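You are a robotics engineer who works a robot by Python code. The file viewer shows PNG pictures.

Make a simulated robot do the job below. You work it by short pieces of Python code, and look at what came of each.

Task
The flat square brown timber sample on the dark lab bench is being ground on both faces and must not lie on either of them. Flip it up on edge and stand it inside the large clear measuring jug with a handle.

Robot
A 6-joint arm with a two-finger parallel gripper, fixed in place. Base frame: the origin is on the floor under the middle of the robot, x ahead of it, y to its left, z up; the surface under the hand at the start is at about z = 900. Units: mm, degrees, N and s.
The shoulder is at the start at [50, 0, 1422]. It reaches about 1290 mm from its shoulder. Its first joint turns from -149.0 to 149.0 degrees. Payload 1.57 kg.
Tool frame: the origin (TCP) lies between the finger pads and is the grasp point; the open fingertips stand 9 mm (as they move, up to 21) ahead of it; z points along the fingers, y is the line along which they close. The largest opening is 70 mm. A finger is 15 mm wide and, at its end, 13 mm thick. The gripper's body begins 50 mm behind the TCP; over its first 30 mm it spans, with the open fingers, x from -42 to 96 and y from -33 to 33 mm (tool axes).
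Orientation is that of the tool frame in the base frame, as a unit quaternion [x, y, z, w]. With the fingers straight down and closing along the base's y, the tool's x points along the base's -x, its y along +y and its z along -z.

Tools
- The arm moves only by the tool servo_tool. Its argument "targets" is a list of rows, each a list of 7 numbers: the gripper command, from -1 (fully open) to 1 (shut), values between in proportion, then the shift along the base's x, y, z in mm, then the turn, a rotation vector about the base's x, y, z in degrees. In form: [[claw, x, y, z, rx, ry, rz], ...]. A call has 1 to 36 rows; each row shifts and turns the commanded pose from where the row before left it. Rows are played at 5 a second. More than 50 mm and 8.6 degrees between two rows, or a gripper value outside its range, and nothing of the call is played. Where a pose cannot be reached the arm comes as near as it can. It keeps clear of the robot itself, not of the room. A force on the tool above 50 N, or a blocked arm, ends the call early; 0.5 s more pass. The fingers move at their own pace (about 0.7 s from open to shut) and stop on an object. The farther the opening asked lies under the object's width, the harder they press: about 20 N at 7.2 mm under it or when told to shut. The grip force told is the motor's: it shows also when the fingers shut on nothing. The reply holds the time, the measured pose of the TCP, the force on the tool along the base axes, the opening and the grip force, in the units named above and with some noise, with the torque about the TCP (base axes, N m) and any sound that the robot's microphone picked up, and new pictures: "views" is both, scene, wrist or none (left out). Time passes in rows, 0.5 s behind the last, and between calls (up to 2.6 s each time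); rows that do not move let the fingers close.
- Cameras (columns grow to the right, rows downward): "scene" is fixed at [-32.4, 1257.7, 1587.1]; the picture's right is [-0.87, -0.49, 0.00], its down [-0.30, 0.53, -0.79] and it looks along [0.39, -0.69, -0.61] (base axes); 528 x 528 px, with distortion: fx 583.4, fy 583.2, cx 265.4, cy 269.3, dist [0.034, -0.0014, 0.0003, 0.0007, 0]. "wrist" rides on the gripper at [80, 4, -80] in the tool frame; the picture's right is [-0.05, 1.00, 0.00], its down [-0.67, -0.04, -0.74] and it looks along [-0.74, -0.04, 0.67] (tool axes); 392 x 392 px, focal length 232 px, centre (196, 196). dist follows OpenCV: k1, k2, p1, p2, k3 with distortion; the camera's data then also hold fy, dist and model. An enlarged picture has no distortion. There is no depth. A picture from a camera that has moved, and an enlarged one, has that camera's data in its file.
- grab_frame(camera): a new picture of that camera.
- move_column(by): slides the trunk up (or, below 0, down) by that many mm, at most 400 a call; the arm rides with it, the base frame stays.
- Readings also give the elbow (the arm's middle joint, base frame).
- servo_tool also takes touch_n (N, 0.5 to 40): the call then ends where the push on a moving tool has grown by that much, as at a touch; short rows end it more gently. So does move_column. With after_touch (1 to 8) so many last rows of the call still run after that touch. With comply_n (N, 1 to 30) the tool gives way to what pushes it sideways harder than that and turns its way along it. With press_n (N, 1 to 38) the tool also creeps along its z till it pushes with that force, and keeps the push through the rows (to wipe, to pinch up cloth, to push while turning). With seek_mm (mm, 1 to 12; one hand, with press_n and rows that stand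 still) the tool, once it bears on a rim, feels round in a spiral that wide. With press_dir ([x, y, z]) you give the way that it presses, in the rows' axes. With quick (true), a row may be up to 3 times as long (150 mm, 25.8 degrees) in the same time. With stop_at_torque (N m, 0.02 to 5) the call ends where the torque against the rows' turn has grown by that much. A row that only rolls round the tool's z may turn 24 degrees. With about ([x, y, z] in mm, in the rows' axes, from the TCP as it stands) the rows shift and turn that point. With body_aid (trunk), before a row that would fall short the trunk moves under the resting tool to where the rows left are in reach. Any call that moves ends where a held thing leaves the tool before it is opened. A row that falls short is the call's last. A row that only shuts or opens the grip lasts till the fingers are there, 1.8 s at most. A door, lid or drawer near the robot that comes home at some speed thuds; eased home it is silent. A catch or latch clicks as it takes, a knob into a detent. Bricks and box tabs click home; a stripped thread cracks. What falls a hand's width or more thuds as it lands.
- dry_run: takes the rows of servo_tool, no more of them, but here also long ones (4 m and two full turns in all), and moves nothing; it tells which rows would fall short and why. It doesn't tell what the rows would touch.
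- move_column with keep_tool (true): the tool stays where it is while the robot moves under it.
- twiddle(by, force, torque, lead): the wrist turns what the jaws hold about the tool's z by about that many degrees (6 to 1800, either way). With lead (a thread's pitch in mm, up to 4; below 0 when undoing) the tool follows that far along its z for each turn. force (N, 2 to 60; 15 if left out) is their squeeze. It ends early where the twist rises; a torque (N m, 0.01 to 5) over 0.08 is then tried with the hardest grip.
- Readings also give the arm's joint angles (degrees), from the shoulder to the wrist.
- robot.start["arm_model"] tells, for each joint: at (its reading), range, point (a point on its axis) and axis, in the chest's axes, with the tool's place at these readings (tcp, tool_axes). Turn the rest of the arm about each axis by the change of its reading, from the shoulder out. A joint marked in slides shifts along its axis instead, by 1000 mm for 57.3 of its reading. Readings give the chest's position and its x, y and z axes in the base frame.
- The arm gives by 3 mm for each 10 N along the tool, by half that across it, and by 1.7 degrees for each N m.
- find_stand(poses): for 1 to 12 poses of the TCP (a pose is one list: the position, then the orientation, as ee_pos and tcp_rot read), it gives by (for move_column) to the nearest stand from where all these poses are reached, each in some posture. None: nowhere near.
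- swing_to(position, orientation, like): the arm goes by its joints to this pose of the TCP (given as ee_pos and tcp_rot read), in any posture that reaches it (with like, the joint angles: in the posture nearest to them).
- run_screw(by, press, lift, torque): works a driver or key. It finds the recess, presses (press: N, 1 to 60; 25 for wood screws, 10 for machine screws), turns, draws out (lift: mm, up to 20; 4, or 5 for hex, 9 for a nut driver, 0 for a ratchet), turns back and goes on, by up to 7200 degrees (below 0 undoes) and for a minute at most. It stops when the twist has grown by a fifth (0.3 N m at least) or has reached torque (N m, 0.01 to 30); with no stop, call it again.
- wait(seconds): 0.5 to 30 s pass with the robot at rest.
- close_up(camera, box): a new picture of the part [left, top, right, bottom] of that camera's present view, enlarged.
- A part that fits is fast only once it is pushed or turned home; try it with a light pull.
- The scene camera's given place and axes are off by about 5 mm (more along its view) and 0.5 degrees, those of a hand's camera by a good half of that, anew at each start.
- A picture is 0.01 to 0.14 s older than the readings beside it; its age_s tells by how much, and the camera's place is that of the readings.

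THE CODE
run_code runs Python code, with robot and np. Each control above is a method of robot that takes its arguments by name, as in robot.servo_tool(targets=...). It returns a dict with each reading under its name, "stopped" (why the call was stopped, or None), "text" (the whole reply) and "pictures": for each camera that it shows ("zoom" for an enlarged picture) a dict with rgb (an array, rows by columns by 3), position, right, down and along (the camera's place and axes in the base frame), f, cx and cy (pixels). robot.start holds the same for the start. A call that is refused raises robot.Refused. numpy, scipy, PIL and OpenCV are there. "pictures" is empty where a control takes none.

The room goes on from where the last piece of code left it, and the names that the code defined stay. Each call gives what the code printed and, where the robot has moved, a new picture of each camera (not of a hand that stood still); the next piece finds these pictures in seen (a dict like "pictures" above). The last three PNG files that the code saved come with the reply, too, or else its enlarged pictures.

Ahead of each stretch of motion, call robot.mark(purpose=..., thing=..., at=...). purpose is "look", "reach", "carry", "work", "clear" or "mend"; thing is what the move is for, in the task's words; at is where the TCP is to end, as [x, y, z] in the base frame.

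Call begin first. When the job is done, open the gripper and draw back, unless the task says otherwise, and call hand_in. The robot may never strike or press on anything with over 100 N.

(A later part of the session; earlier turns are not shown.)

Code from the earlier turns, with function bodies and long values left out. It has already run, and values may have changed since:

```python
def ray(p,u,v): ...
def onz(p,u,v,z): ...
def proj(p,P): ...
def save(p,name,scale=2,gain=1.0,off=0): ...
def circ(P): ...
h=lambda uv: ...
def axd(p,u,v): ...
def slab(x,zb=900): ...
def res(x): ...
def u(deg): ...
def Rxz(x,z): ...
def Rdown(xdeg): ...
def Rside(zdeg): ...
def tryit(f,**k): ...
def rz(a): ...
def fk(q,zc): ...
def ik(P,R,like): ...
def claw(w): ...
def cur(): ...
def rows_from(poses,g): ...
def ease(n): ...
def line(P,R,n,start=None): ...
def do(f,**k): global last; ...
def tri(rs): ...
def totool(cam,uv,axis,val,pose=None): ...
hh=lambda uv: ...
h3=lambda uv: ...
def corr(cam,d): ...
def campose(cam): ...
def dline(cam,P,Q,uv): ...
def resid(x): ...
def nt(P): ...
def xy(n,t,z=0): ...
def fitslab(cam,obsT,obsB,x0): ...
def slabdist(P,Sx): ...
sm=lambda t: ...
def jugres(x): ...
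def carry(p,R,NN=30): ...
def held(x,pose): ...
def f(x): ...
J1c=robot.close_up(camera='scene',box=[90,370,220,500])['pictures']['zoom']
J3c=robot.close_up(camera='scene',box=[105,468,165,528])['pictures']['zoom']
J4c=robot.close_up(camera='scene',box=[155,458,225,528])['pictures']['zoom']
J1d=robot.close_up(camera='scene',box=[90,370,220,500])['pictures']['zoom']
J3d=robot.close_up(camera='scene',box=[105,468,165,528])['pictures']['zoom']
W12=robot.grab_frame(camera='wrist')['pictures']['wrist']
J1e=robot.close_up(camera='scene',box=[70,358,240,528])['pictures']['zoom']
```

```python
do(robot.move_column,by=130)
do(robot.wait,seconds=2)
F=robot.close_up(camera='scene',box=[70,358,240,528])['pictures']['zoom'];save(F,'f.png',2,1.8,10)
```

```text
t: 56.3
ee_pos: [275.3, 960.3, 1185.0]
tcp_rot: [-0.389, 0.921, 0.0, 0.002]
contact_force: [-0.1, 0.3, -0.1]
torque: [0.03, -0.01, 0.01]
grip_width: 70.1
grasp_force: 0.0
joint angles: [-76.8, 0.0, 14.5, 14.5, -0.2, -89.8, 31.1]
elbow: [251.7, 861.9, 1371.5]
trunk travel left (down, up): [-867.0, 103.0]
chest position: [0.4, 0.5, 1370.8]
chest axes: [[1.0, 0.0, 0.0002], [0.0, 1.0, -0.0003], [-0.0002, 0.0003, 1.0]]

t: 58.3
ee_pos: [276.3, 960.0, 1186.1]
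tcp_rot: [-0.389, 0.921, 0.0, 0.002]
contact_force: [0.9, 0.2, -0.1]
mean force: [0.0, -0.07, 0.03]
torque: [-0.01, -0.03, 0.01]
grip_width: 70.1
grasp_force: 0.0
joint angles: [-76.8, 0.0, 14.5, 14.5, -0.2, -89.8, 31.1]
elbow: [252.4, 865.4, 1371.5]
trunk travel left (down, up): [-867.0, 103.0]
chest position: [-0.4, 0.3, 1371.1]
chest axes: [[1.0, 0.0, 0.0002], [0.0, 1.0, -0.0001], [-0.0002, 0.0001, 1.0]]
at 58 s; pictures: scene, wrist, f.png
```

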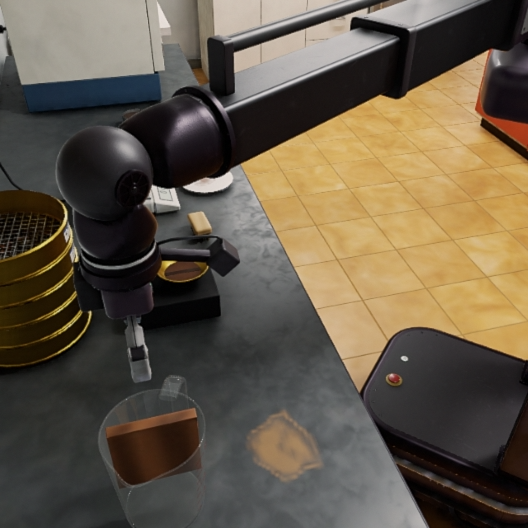

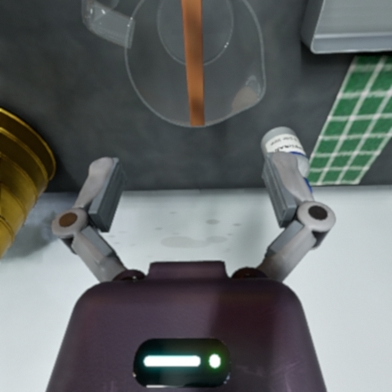

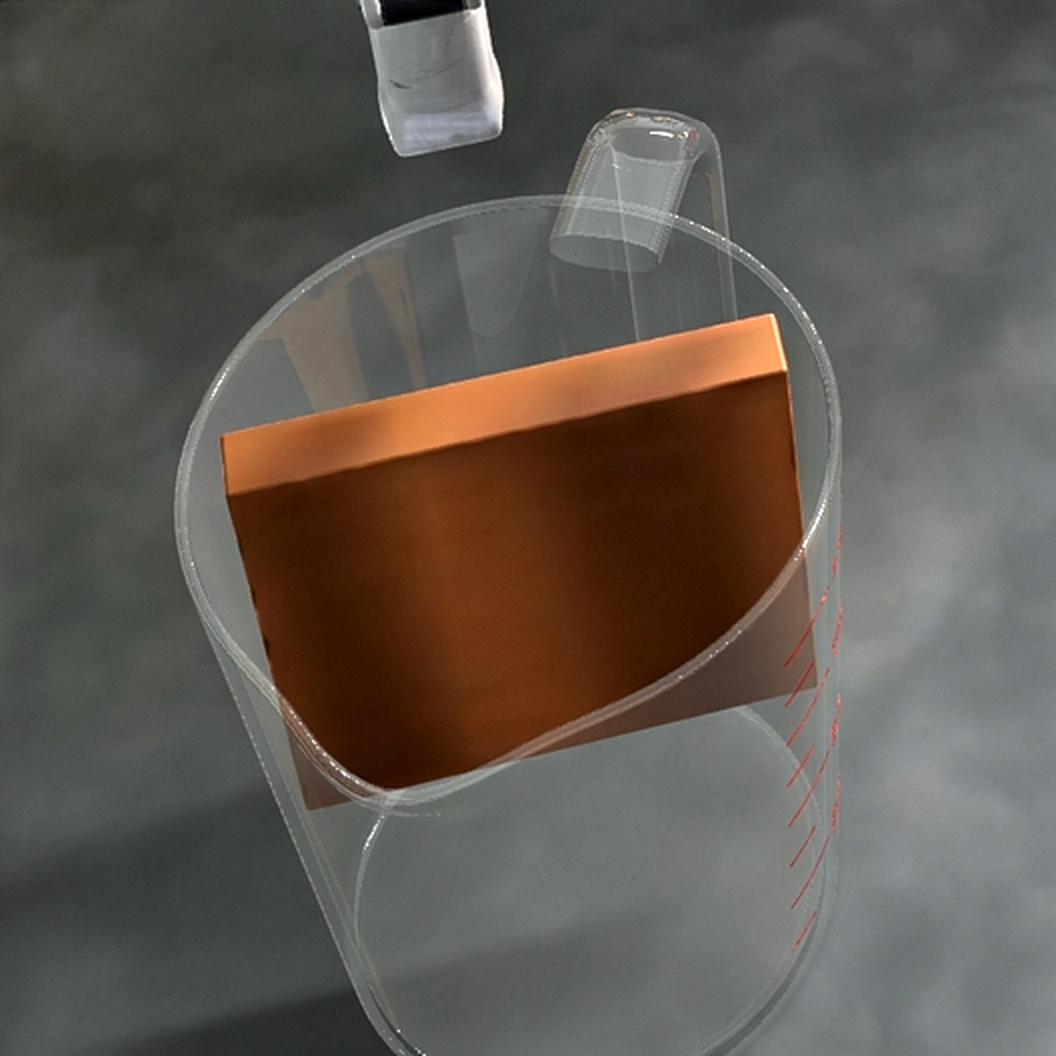

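Request:
hand_in()

```text
Handed in.
```

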